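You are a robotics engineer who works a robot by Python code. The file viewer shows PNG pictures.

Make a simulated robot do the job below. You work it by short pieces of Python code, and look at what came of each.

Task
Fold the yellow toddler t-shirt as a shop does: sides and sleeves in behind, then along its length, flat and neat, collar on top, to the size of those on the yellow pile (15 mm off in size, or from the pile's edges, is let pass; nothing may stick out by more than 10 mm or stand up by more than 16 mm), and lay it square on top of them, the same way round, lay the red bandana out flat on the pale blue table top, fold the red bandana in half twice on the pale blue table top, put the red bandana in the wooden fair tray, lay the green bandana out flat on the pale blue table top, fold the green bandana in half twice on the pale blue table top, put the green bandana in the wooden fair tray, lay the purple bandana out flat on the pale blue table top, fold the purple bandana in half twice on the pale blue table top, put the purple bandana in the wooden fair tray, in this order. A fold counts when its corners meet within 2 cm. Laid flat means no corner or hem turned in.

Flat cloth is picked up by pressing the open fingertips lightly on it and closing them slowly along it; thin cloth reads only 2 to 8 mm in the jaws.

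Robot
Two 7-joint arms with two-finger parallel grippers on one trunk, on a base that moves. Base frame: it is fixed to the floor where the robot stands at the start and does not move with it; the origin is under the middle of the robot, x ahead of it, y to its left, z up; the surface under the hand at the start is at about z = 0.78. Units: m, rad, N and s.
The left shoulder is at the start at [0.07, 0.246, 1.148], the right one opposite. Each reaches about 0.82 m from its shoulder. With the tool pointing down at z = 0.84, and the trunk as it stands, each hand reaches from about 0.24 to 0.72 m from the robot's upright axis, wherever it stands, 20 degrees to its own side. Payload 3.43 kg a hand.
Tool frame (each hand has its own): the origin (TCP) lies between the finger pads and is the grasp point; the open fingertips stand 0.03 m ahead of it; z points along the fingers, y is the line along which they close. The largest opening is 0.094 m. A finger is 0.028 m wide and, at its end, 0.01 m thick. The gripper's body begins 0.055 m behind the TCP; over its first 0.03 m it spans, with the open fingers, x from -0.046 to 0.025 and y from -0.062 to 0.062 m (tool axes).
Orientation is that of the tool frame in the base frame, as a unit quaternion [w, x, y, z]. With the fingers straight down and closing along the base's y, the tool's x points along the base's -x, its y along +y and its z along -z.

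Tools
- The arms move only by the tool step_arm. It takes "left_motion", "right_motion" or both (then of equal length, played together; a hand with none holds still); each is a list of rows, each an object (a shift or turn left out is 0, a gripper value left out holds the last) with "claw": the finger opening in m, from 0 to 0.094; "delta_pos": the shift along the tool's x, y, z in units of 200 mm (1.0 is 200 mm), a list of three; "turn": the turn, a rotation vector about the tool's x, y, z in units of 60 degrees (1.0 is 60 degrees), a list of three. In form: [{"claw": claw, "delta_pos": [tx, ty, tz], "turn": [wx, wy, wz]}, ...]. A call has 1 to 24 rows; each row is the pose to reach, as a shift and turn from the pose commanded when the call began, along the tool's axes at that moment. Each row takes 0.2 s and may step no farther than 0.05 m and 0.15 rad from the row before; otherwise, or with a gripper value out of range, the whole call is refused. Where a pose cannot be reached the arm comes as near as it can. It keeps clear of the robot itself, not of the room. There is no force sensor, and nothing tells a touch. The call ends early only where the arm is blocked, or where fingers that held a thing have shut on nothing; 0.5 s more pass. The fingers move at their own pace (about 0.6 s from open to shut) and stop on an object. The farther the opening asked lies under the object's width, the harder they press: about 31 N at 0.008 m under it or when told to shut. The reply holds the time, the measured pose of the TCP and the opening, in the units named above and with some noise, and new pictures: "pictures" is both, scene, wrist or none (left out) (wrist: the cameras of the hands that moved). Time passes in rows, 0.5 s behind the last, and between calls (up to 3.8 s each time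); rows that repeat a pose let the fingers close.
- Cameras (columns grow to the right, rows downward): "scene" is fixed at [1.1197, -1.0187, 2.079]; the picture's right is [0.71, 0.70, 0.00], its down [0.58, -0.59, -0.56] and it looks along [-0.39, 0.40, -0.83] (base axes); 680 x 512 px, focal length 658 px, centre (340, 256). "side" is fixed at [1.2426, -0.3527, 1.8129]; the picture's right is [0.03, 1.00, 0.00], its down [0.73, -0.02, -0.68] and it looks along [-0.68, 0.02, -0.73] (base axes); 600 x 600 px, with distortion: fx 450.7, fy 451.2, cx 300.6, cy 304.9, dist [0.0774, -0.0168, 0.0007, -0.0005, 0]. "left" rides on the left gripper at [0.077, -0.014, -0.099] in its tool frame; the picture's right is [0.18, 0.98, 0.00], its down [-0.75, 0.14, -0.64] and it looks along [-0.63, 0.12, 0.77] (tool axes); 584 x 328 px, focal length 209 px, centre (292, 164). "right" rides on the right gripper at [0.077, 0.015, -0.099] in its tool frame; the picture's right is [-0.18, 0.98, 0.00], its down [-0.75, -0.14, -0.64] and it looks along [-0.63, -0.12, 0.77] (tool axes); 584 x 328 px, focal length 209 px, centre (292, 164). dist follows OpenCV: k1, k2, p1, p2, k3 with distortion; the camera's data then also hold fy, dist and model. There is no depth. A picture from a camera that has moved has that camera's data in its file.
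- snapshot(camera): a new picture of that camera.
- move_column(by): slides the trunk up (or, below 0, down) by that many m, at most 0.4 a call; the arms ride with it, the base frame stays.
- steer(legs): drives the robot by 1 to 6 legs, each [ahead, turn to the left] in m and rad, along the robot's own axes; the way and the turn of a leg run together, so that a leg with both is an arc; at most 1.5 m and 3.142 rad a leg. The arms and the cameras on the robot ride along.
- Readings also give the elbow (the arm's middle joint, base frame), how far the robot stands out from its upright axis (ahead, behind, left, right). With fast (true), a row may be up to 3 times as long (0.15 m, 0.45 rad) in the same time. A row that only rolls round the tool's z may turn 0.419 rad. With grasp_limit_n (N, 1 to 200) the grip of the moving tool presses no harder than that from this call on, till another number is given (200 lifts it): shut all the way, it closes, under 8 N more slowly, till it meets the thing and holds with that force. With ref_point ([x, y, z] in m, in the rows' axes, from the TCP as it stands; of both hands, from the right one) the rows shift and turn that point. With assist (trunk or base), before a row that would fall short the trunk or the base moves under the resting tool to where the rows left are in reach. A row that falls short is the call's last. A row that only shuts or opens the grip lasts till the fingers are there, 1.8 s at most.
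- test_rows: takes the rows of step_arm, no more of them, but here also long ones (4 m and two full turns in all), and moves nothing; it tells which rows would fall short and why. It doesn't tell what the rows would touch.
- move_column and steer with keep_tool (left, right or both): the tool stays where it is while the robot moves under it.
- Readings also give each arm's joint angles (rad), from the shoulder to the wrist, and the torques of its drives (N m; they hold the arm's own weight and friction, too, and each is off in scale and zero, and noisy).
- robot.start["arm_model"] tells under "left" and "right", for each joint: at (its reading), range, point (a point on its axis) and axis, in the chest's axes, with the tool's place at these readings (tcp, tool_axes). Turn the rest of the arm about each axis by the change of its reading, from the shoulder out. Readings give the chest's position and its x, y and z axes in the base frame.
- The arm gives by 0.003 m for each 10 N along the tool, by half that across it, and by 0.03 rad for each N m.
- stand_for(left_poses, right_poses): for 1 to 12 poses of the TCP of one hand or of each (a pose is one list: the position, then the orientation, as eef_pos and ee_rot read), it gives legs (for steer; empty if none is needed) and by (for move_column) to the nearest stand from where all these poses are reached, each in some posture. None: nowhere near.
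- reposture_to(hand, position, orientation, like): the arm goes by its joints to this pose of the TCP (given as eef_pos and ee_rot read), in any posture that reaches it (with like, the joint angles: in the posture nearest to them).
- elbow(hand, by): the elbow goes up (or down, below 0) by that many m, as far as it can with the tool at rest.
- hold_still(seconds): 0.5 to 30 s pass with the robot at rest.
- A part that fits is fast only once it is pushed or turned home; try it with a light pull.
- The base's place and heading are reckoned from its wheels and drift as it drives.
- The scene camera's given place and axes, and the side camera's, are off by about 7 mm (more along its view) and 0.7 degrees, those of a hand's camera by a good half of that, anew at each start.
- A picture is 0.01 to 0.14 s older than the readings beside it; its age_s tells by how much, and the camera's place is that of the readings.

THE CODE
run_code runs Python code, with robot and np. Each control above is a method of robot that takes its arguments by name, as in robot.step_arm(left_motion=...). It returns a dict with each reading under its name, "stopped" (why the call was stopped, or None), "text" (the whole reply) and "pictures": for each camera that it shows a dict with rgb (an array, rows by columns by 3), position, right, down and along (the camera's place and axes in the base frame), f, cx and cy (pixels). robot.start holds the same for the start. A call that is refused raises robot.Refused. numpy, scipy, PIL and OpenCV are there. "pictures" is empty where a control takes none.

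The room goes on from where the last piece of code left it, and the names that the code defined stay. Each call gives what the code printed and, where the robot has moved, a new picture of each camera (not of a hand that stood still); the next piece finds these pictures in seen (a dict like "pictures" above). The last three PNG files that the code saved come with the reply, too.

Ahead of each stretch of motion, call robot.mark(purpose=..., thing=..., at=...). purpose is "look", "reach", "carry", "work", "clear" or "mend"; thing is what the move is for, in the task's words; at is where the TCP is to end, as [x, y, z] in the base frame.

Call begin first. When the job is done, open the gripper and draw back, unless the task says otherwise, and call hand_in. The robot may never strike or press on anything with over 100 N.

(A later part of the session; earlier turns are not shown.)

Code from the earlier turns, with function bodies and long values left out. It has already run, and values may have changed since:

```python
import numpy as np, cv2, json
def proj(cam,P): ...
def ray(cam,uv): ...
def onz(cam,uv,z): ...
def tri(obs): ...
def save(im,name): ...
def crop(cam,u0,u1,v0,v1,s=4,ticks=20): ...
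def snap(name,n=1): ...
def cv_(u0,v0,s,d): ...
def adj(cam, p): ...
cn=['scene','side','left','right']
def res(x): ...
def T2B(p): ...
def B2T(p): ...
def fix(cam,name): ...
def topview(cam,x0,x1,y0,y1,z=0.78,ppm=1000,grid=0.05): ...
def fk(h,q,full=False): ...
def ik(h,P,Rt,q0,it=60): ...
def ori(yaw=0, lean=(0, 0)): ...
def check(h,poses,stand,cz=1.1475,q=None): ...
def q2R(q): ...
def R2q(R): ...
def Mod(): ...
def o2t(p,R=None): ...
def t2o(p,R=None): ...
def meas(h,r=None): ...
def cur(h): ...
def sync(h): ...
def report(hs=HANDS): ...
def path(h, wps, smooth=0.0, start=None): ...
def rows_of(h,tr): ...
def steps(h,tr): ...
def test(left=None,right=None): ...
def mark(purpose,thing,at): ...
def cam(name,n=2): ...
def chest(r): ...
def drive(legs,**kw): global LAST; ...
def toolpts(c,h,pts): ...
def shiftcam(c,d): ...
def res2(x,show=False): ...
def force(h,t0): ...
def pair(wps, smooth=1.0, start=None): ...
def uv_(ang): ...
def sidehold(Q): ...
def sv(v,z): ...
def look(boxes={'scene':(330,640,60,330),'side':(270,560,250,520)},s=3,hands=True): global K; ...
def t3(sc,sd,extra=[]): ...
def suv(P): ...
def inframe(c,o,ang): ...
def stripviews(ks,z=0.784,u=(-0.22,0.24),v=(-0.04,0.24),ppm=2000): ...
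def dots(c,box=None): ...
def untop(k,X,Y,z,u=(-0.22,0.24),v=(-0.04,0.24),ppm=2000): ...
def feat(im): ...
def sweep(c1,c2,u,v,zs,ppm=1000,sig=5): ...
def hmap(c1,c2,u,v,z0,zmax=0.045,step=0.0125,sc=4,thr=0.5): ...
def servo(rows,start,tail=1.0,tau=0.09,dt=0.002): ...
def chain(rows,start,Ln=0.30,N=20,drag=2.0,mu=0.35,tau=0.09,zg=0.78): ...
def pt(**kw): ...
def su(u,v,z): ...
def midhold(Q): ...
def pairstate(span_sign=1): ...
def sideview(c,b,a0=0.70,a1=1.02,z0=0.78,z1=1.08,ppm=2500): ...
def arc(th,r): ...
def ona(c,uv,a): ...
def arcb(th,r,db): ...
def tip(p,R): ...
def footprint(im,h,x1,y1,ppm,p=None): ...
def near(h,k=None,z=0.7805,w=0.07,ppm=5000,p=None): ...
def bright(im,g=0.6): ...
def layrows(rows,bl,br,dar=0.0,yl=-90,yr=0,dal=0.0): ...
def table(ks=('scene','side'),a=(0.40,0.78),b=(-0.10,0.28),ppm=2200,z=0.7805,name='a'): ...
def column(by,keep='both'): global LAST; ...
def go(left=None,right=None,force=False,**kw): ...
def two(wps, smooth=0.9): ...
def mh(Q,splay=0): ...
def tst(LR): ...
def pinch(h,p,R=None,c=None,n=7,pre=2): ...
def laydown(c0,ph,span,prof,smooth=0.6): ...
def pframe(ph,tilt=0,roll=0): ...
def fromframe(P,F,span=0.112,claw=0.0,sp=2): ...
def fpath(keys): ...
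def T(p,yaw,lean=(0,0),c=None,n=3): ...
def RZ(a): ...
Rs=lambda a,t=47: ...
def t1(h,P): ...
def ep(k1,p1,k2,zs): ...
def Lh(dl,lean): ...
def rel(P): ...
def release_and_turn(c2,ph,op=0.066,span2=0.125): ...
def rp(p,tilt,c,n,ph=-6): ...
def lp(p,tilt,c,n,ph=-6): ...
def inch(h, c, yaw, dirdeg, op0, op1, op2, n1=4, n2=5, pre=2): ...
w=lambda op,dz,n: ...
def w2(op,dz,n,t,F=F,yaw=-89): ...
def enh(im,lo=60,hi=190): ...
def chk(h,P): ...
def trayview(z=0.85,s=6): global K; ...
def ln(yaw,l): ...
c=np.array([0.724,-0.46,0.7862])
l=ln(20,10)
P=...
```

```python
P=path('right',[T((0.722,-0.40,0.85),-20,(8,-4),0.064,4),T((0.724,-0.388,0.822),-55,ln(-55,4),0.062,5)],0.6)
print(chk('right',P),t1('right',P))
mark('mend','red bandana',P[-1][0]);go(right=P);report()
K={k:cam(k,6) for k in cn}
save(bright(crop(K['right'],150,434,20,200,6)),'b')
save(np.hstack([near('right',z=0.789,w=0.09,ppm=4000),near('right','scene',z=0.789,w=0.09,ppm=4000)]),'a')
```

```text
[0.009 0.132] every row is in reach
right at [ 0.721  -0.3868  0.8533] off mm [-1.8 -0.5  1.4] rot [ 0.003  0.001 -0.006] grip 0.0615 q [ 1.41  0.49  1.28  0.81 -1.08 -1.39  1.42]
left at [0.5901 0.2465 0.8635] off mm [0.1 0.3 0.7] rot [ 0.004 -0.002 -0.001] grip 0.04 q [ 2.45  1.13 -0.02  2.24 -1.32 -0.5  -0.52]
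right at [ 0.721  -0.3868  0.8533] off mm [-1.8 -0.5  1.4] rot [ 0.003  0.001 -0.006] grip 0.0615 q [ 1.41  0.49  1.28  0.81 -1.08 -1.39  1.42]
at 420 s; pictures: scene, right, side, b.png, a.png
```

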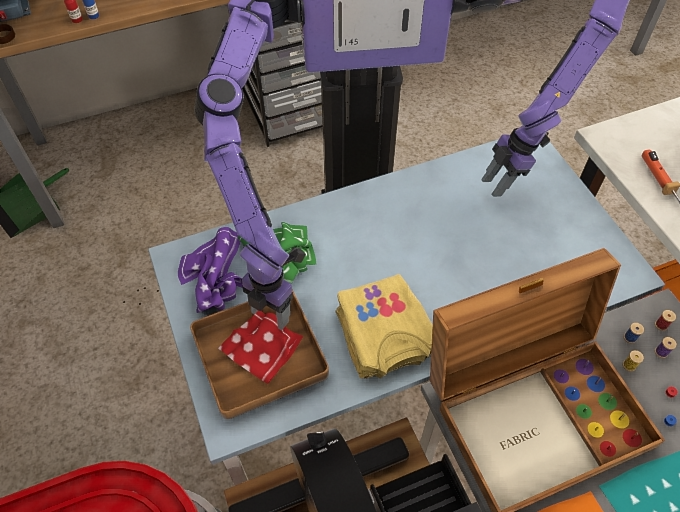

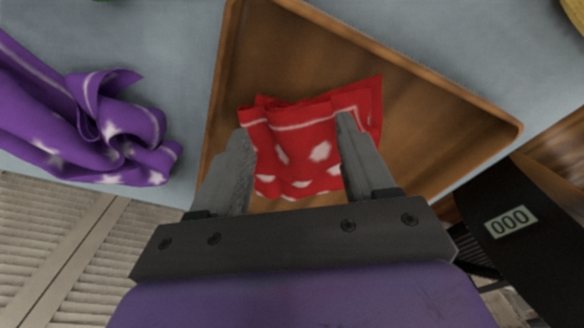

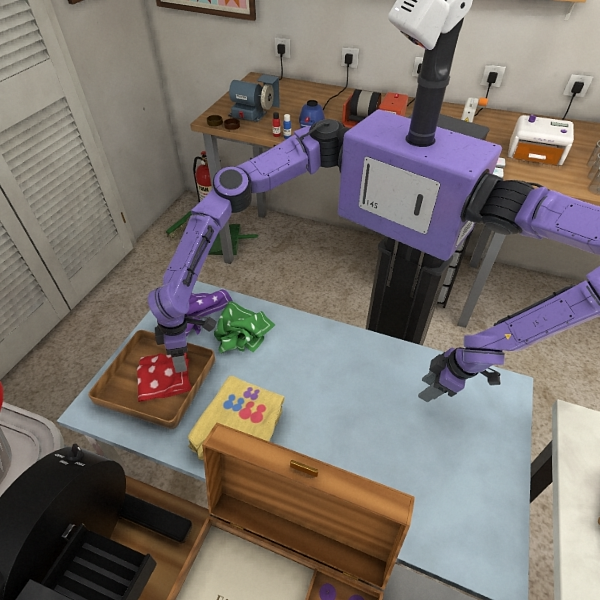

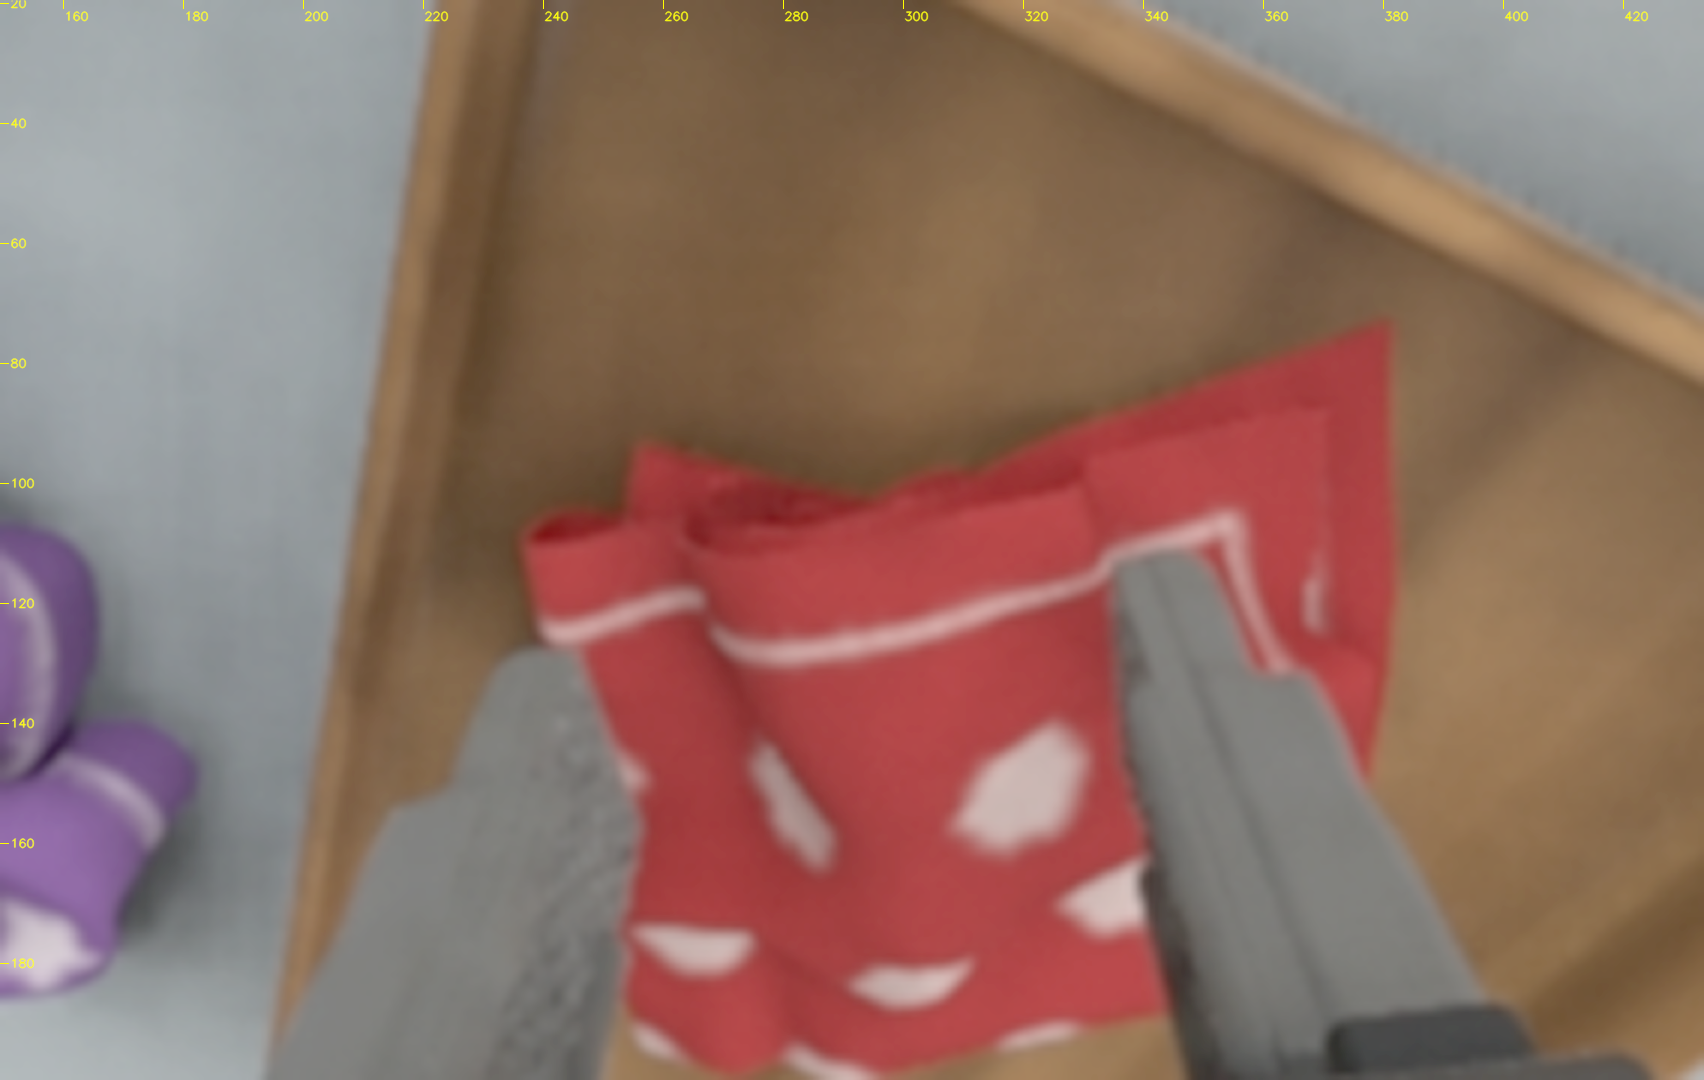

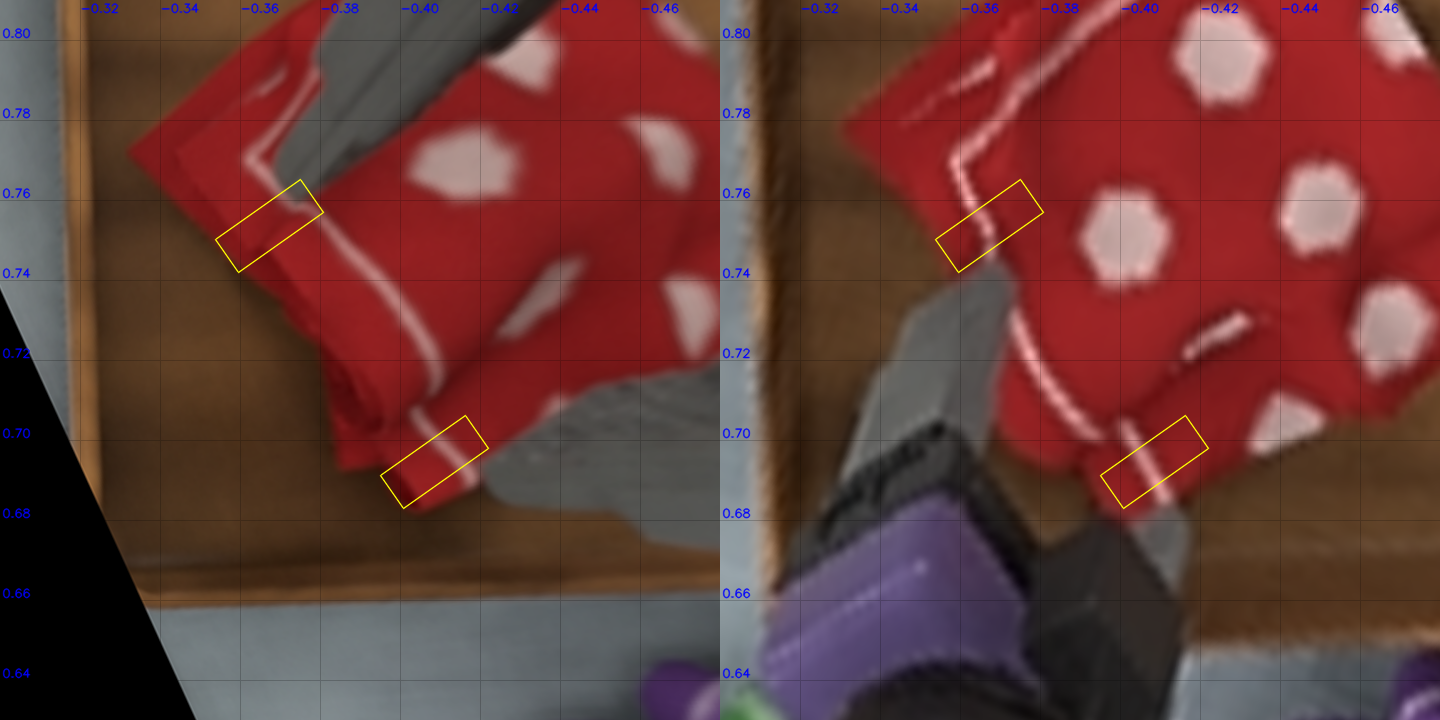

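```python
def st(rear,dirdeg,op,z,n,yawoff=-90,lean=3,tl=0.8):
    d=np.array([np.cos(np.radians(dirdeg)),np.sin(np.radians(dirdeg))]);yaw=dirdeg+yawoff;l=np.array(ln(yaw,lean))+tl*d
    return T((*(np.array(rear)+d*(op/2+0.005)),z),yaw,tuple(l),op,n)
r0=np.array([0.6985,-0.4105])
A=path('right',[st(r0,34,0.057,0.803,2),st(r0,34,0.057,0.783,4),st(r0,34,0.057,0.783,1)],0)
B=path('right',[st(r0+[0.003,-0.005],27,0.081,0.783,6),st(r0+[0.003,-0.005],27,0.081,0.783,1)],0,start=A[-1]);B=[(p,R,c) for (p,R,_),c in zip(B,[0.057]+[q[2] for q in B[:-1]])]
print(t1('right',A+B))
mark('mend','red bandana',B[-1][0]);go(right=A+B);report()
K={k:cam(k,6) for k in cn}
save(bright(crop(K['right'],150,434,20,200,6)),'b')
save(np.hstack([near('right',z=0.787,w=0.09,ppm=4000),near('right','scene',z=0.787,w=0.09,ppm=4000)]),'a')
```

```text
right hand would fall short: row 13, 14 (row 13: the arm is stretched; short by 0.003 m and 0.017 rad; the last pose is in reach with the trunk moved by -0.05 m; with assist the robot looks for a place from which the rows are in reach)
Traceback (most recent call last):
  File "code169", line 8, in <module>
    mark('mend','red bandana',B[-1][0]);go(right=A+B);report()
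                                        ~~^^^^^^^^^^^
  File "code64", line 12, in go
    if 'every row is in reach' not in r['text']: raise RuntimeError(r['text'])
                                                 ^^^^^^^^^^^^^^^^^^^^^^^^^^^^^
RuntimeError: right hand would fall short: row 13, 14 (row 13: the arm is stretched; short by 0.003 m and 0.017 rad; the last pose is in reach with the trunk moved by -0.05 m; with assist the robot looks for a place from which the rows are in reach)
at 420 s; pictures: scene, side
```

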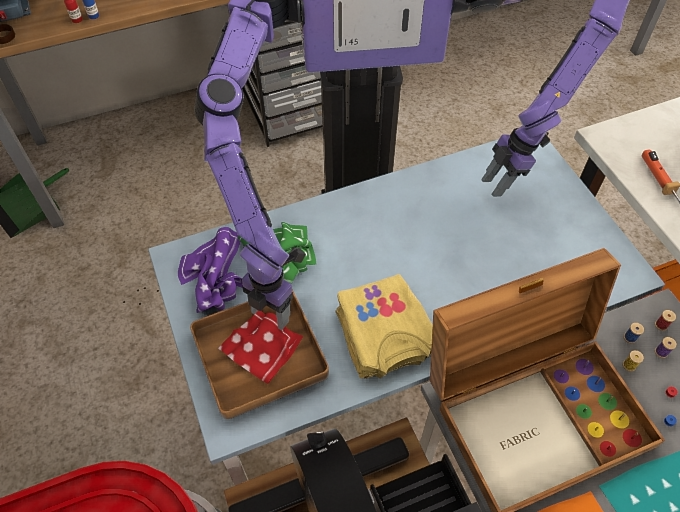

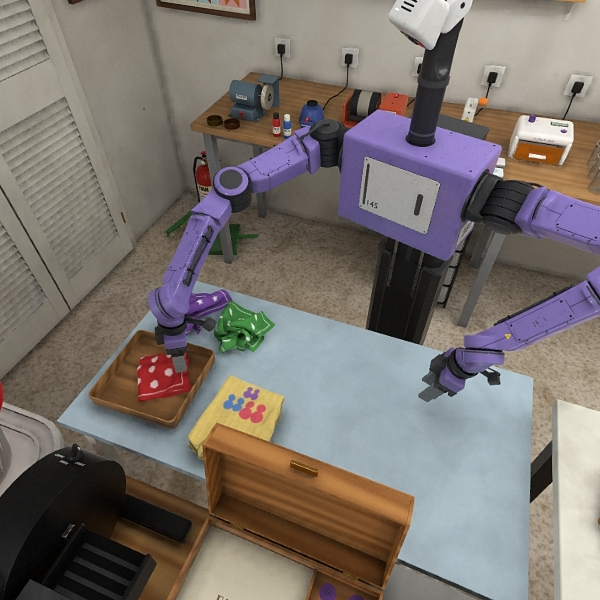

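```python
r0=np.array([0.7005,-0.4135])
A=path('right',[st(r0,34,0.057,0.804,2,lean=7),st(r0,34,0.057,0.784,4,lean=7),st(r0,34,0.057,0.784,1,lean=7)],0)
B=path('right',[st(r0+[0.002,-0.004],27,0.081,0.784,6,lean=7),st(r0+[0.002,-0.004],27,0.081,0.784,1,lean=7)],0,start=A[-1]);B=[(p,R,c) for (p,R,_),c in zip(B,[0.057]+[q[2] for q in B[:-1]])]
print(t1('right',A+B))
mark('mend','red bandana',B[-1][0]);go(right=A+B);report()
K={k:cam(k,6) for k in cn}
save(bright(crop(K['right'],150,434,20,200,6)),'b')
save(np.hstack([near('right',z=0.787,w=0.09,ppm=4000),near('right','scene',z=0.787,w=0.09,ppm=4000)]),'a')
```

```text
every row is in reach
right at [ 0.7386 -0.3943  0.8158] off mm [-2.4 -0.5  2. ] rot [ 0.005  0.003 -0.002] grip 0.0809 q [ 1.31  0.3   1.26  0.47 -1.07 -1.3   1.39]
left at [0.5899 0.2467 0.8636] off mm [-0.1  0.5  0.8] rot [ 0.001 -0.002 -0.001] grip 0.04 q [ 2.45  1.13 -0.02  2.24 -1.32 -0.5  -0.52]
right at [ 0.7386 -0.3943  0.8158] off mm [-2.4 -0.5  2. ] rot [ 0.005  0.003 -0.002] grip 0.0809 q [ 1.31  0.3   1.26  0.47 -1.07 -1.3   1.39]
at 423 s; pictures: scene, right, side, b.png, a.png
```

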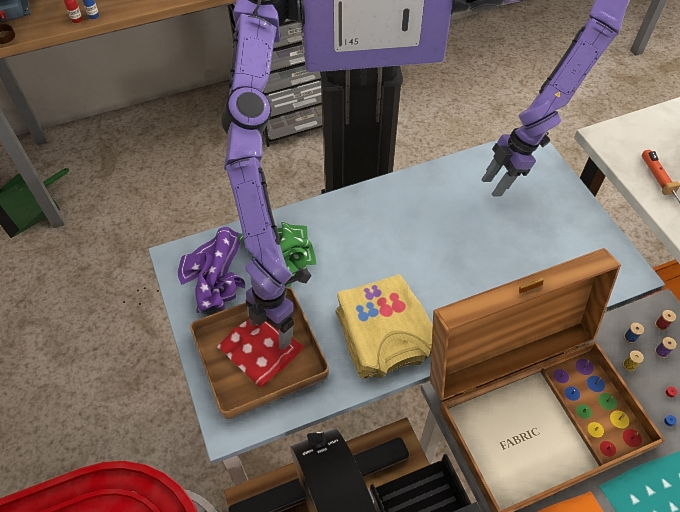

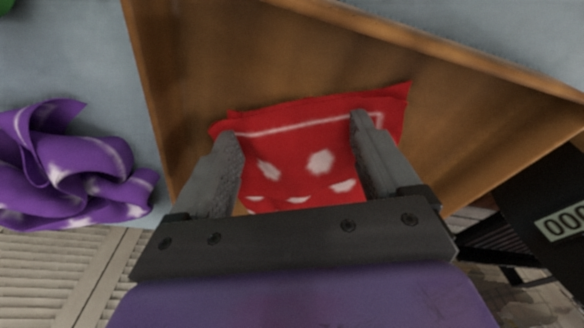

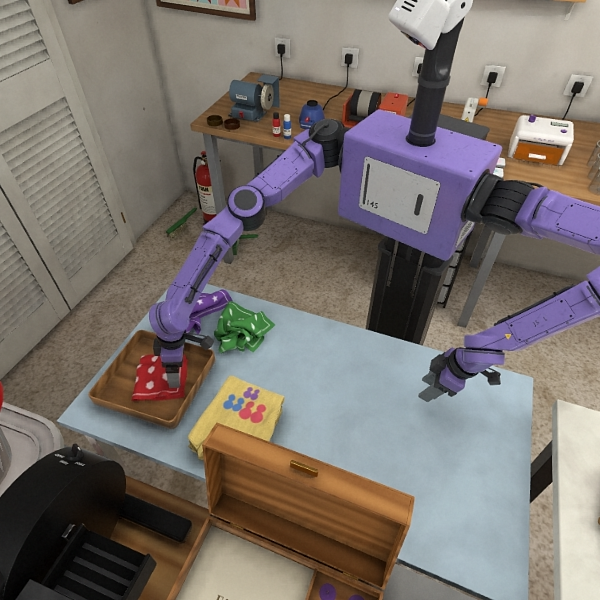

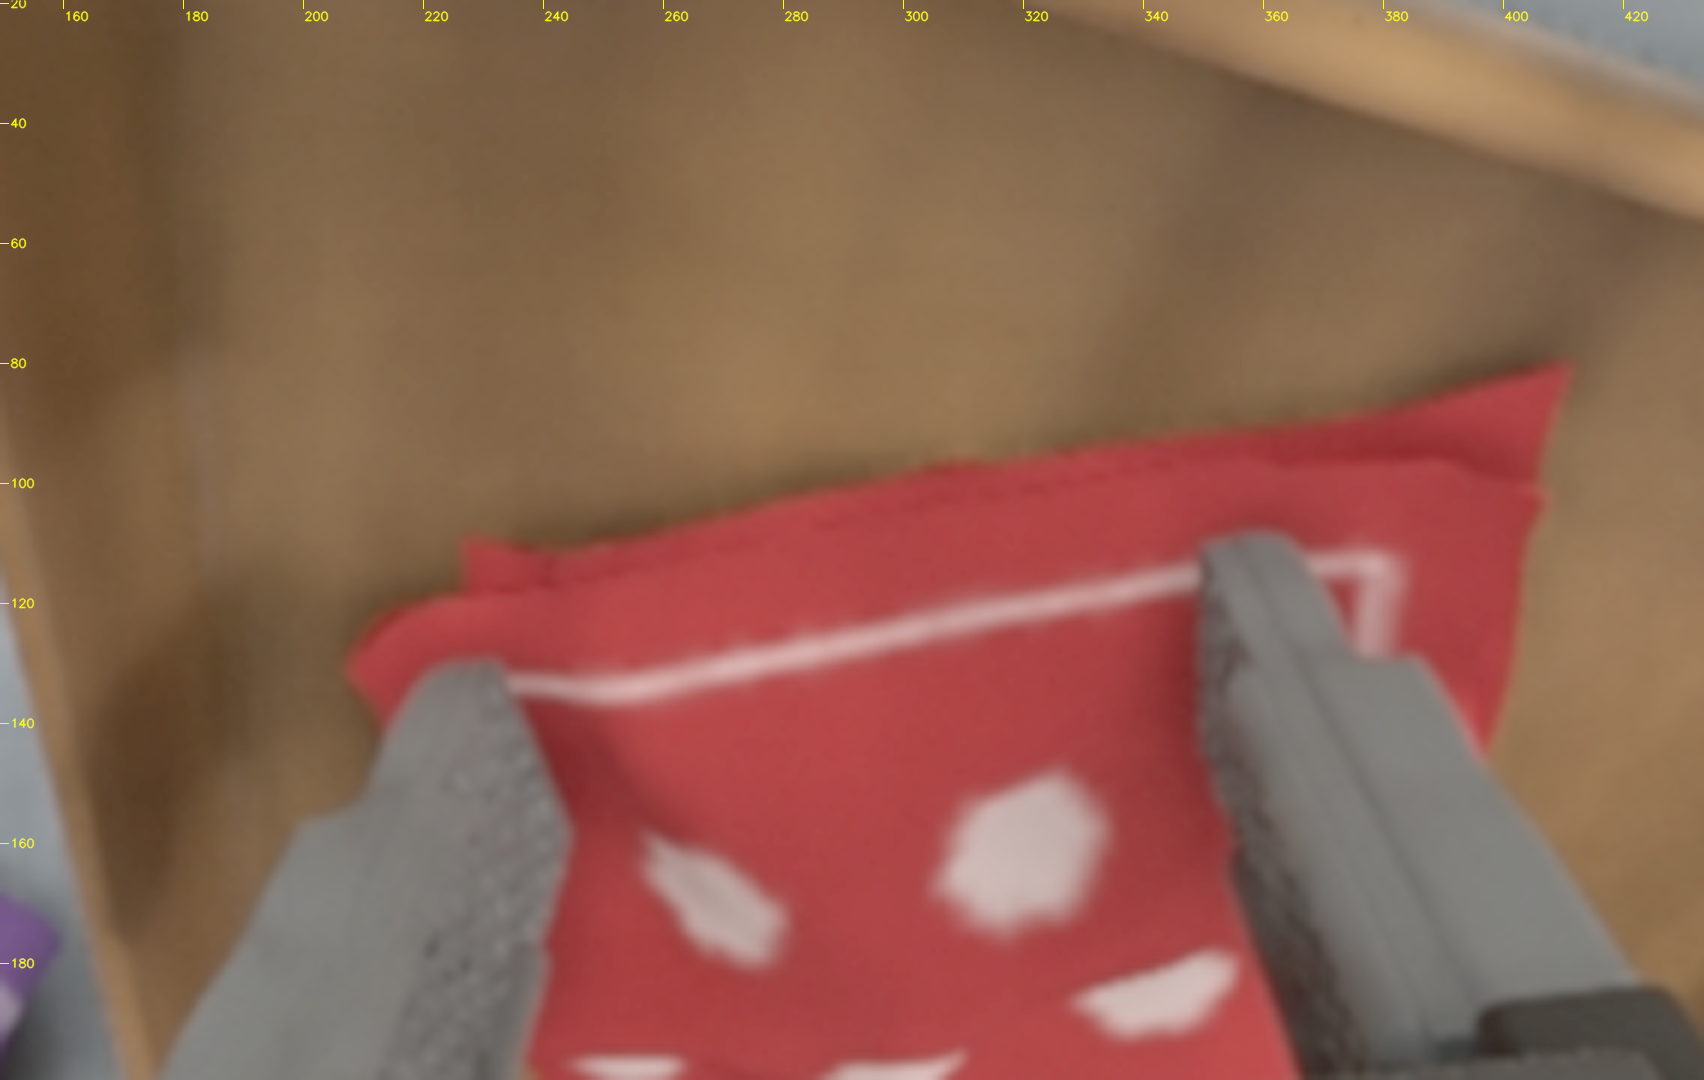

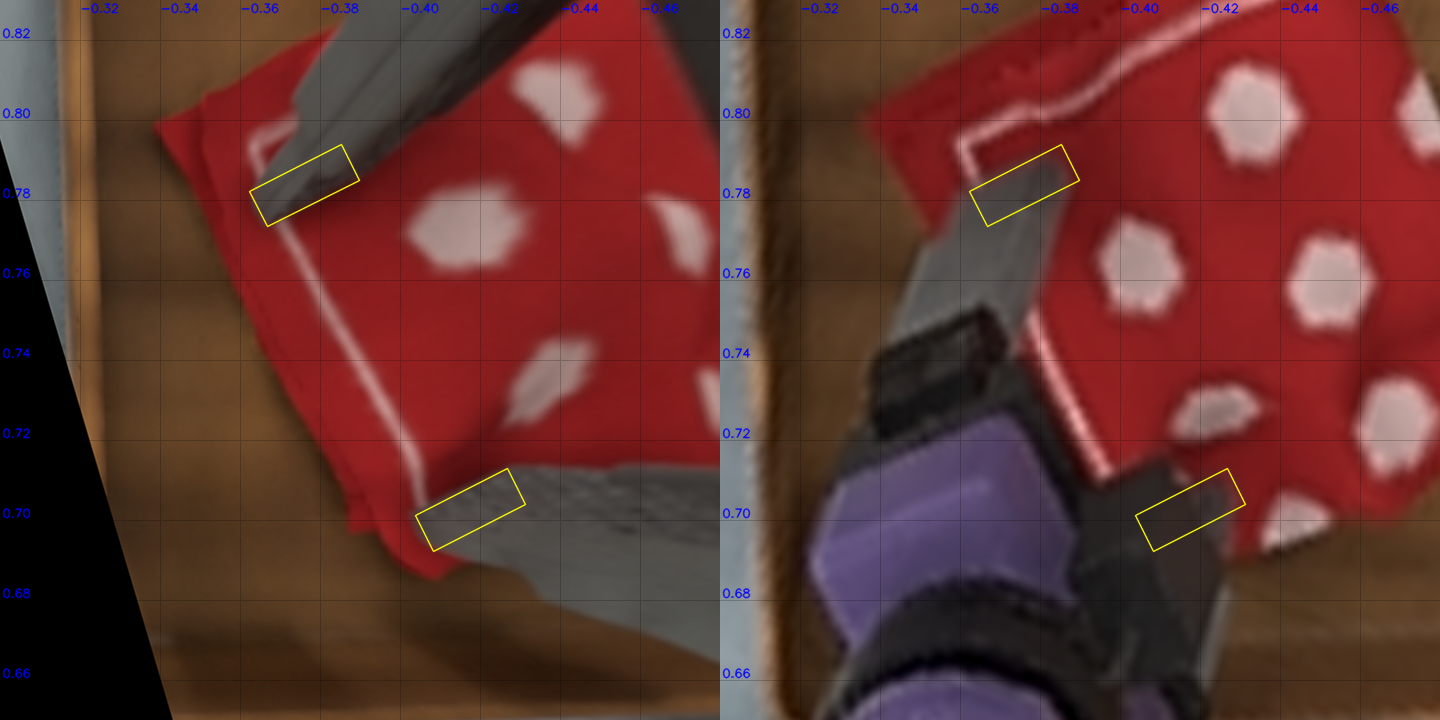

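```python
r1=np.array([0.7605,-0.3805])
P=path('right',[st(r0+[0.002,-0.004],27,0.081,0.803,2,lean=9),st(r1,27,0.042,0.806,4,lean=18)],0.4)
Pt=path('right',[st(r1,27,0.042,0.7865,2,lean=18)],0,start=P[-1])
print(t1('right',P+Pt))
mark('mend','red bandana',P[-1][0]);go(right=P);report()
K={k:cam(k,6) for k in cn}
save(bright(crop(K['right'],150,434,20,200,6)),'b')
save(np.hstack([near('right',z=0.787,w=0.09,ppm=4000),near('right','scene',z=0.787,w=0.09,ppm=4000)]),'a')
```

```text
every row is in reach
right at [ 0.7775 -0.362   0.8361] off mm [-1.6 -1.4  1.6] rot [ 0.001 -0.002 -0.002] grip 0.0418 q [ 1.37  0.2   1.13  0.5  -1.21 -1.22  1.59]
left at [0.5901 0.2464 0.8636] off mm [0.1 0.1 0.8] rot [ 0.004 -0.002 -0.001] grip 0.04 q [ 2.45  1.13 -0.02  2.24 -1.32 -0.5  -0.52]
right at [ 0.7775 -0.362   0.8361] off mm [-1.6 -1.4  1.6] rot [ 0.001 -0.002 -0.002] grip 0.0418 q [ 1.37  0.2   1.13  0.5  -1.21 -1.22  1.59]
at 425 s; pictures: scene, right, side, b.png, a.png
```

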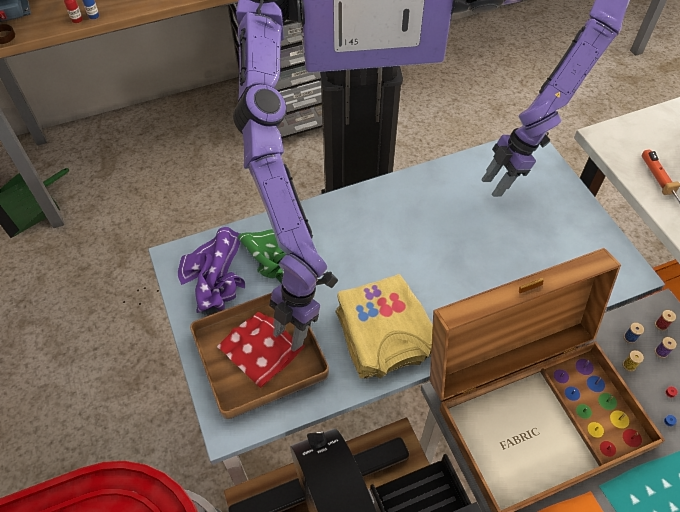

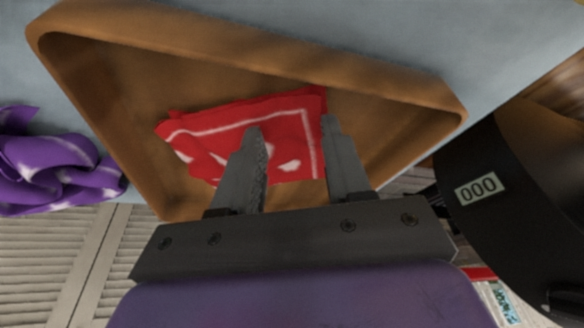

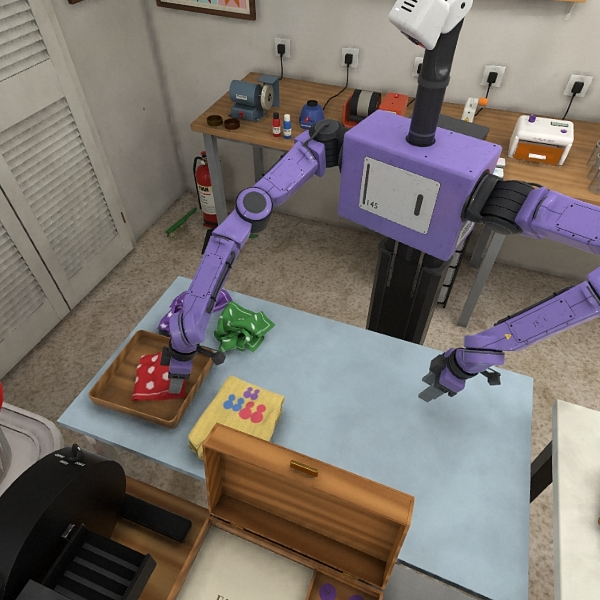

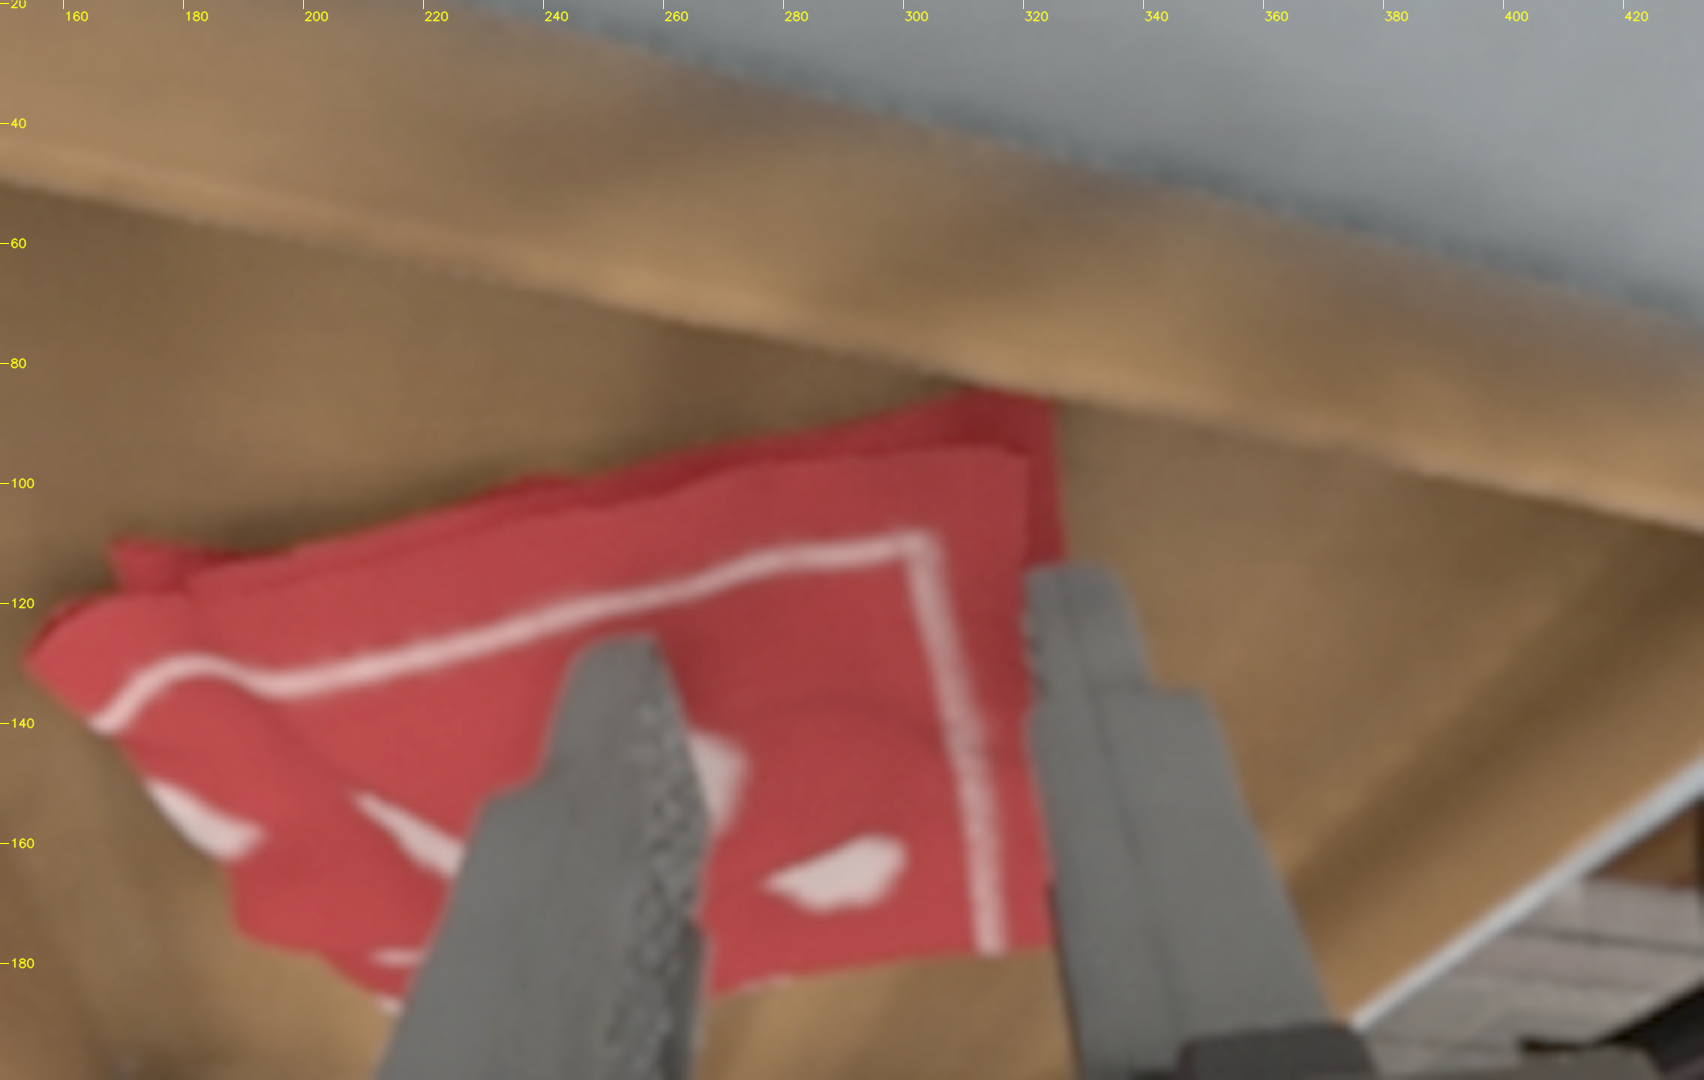

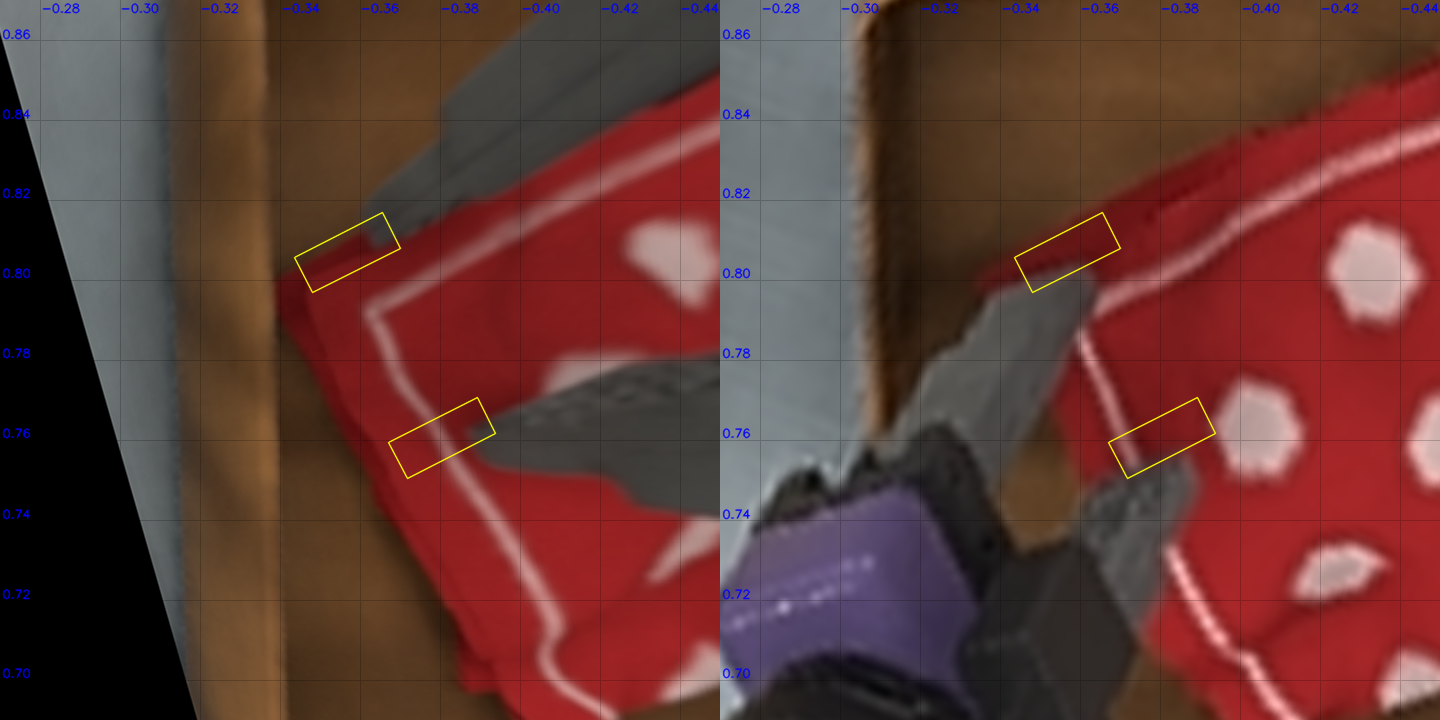

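```python
K['right']=cam('right',24)
im=K['right']['rgb'].astype(float)
def encrop(c,u0,u1,v0,v1,s,lo,hi):
    x=cv2.resize(c['rgb'][v0:v1,u0:u1].astype(np.float32),None,fx=s,fy=s,interpolation=cv2.INTER_CUBIC)
    g=np.clip((x[...,0]-lo)/(hi-lo),0,1);g=(g*255).astype(np.uint8);o=np.dstack([g,g,g])
    red=(x[...,0]>2.6*x[...,1]);o[~red]=(o[~red]*[0.6,0.8,1]).astype(np.uint8);return o
save(np.vstack([encrop(K['right'],160,250,88,130,18,70,165),encrop(K['right'],245,335,76,118,18,70,165)]),'a')
```

```text
at 425 s; pictures: a.png
```

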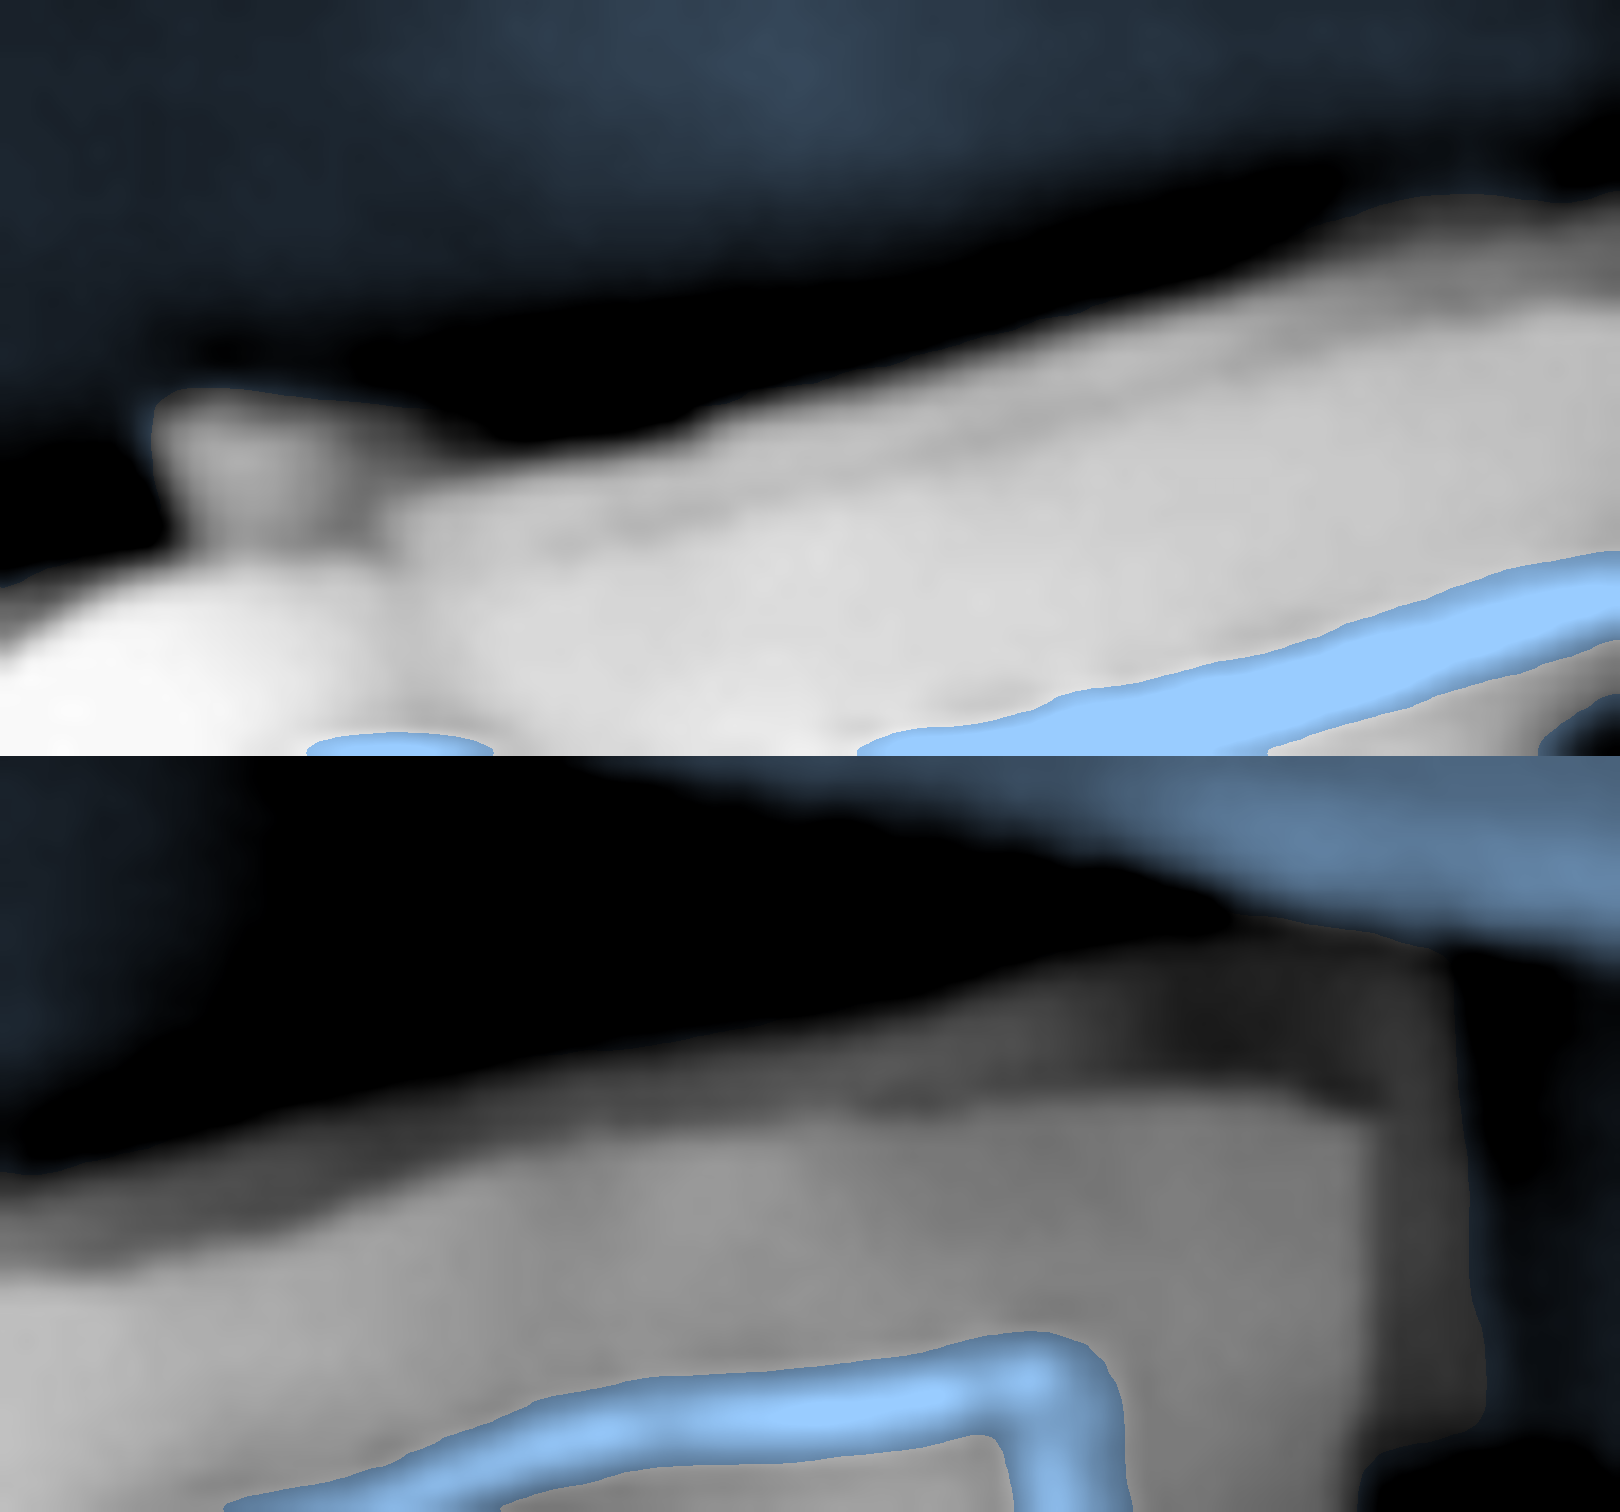

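```python
kw=dict(lean=18,tl=-1.0)
A=path('right',[st(r1,27,0.042,0.7852,4,**kw),st(r1,27,0.042,0.7852,1,**kw)],0)
B=path('right',[st(r1,27,0.022,0.7852,4,**kw),st(r1,27,0.022,0.7852,1,**kw)],0,start=A[-1]);B=[(p,R,c) for (p,R,_),c in zip(B,[0.042]+[q[2] for q in B[:-1]])]
go(right=A+B);report()
K={k:cam(k,6) for k in cn}
save(bright(crop(K['right'],150,434,20,200,6)),'b')
save(np.hstack([near('right',z=0.787,w=0.07,ppm=5000),near('right','scene',z=0.787,w=0.07,ppm=5000)]),'a')
```

```text
Traceback (most recent call last):
  File "code173", line 4, in <module>
    go(right=A+B);report()
    ~~^^^^^^^^^^^
  File "code64", line 12, in go
    if 'every row is in reach' not in r['text']: raise RuntimeError(r['text'])
                                                 ^^^^^^^^^^^^^^^^^^^^^^^^^^^^^
RuntimeError: right hand would fall short: row 4, 5 (row 4: the arm is stretched; short by 0.005 m and 0.017 rad; another posture of the arm reaches the last pose; with assist the robot looks for a place from which the rows are in reach)
at 425 s; pictures: scene, side
```

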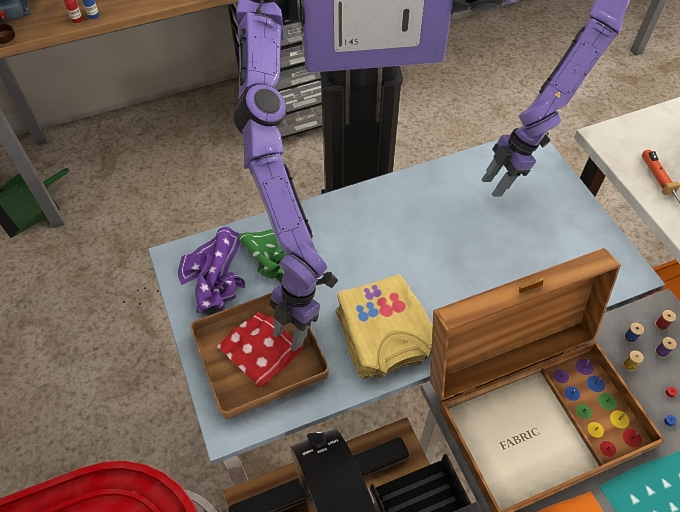

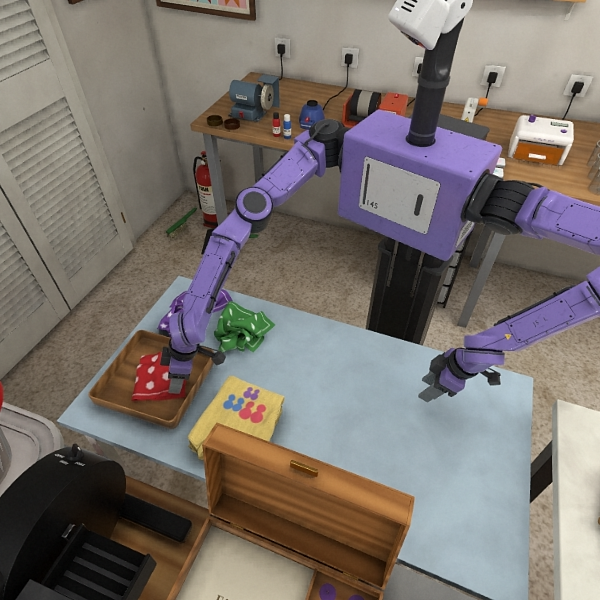

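```python
mark('mend','red bandana',B[-1][0]);column(-0.06);report()
go(right=A+B);report()
K={k:cam(k,6) for k in cn}
save(bright(crop(K['right'],150,434,20,200,6)),'b')
save(np.hstack([near('right',z=0.787,w=0.07,ppm=5000),near('right','scene',z=0.787,w=0.07,ppm=5000)]),'a')
```

```text
[0.1895, 0.0014, 1.15] None
left at [0.5905 0.2467 0.8637] off mm [0.5 0.4 0.9] rot [ 0.001 -0.002 -0.001] grip 0.04 q [ 2.81  1.11 -0.2   2.33 -1.12 -0.64 -0.58]
right at [ 0.7779 -0.3618  0.8355] off mm [-1.2 -1.2  1. ] rot [ 0.001 -0.002 -0.002] grip 0.0418 q [ 1.49  0.32  1.19  0.73 -1.25 -1.34  1.71]
right at [ 0.7695 -0.3649  0.8163] off mm [-1.5 -0.2  2.6] rot [-0.004 -0.    -0.005] grip 0.0209 q [ 1.46  0.3   1.16  0.7  -1.25 -1.33  1.71]
left at [0.5901 0.2469 0.8638] off mm [0.1 0.7 1. ] rot [ 0.001 -0.002 -0.001] grip 0.04 q [ 2.81  1.11 -0.2   2.33 -1.12 -0.64 -0.58]
right at [ 0.7695 -0.3649  0.8163] off mm [-1.5 -0.2  2.6] rot [-0.004 -0.    -0.005] grip 0.0209 q [ 1.46  0.3   1.16  0.7  -1.25 -1.33  1.71]
at 429 s; pictures: scene, right, side, b.png, a.png
```

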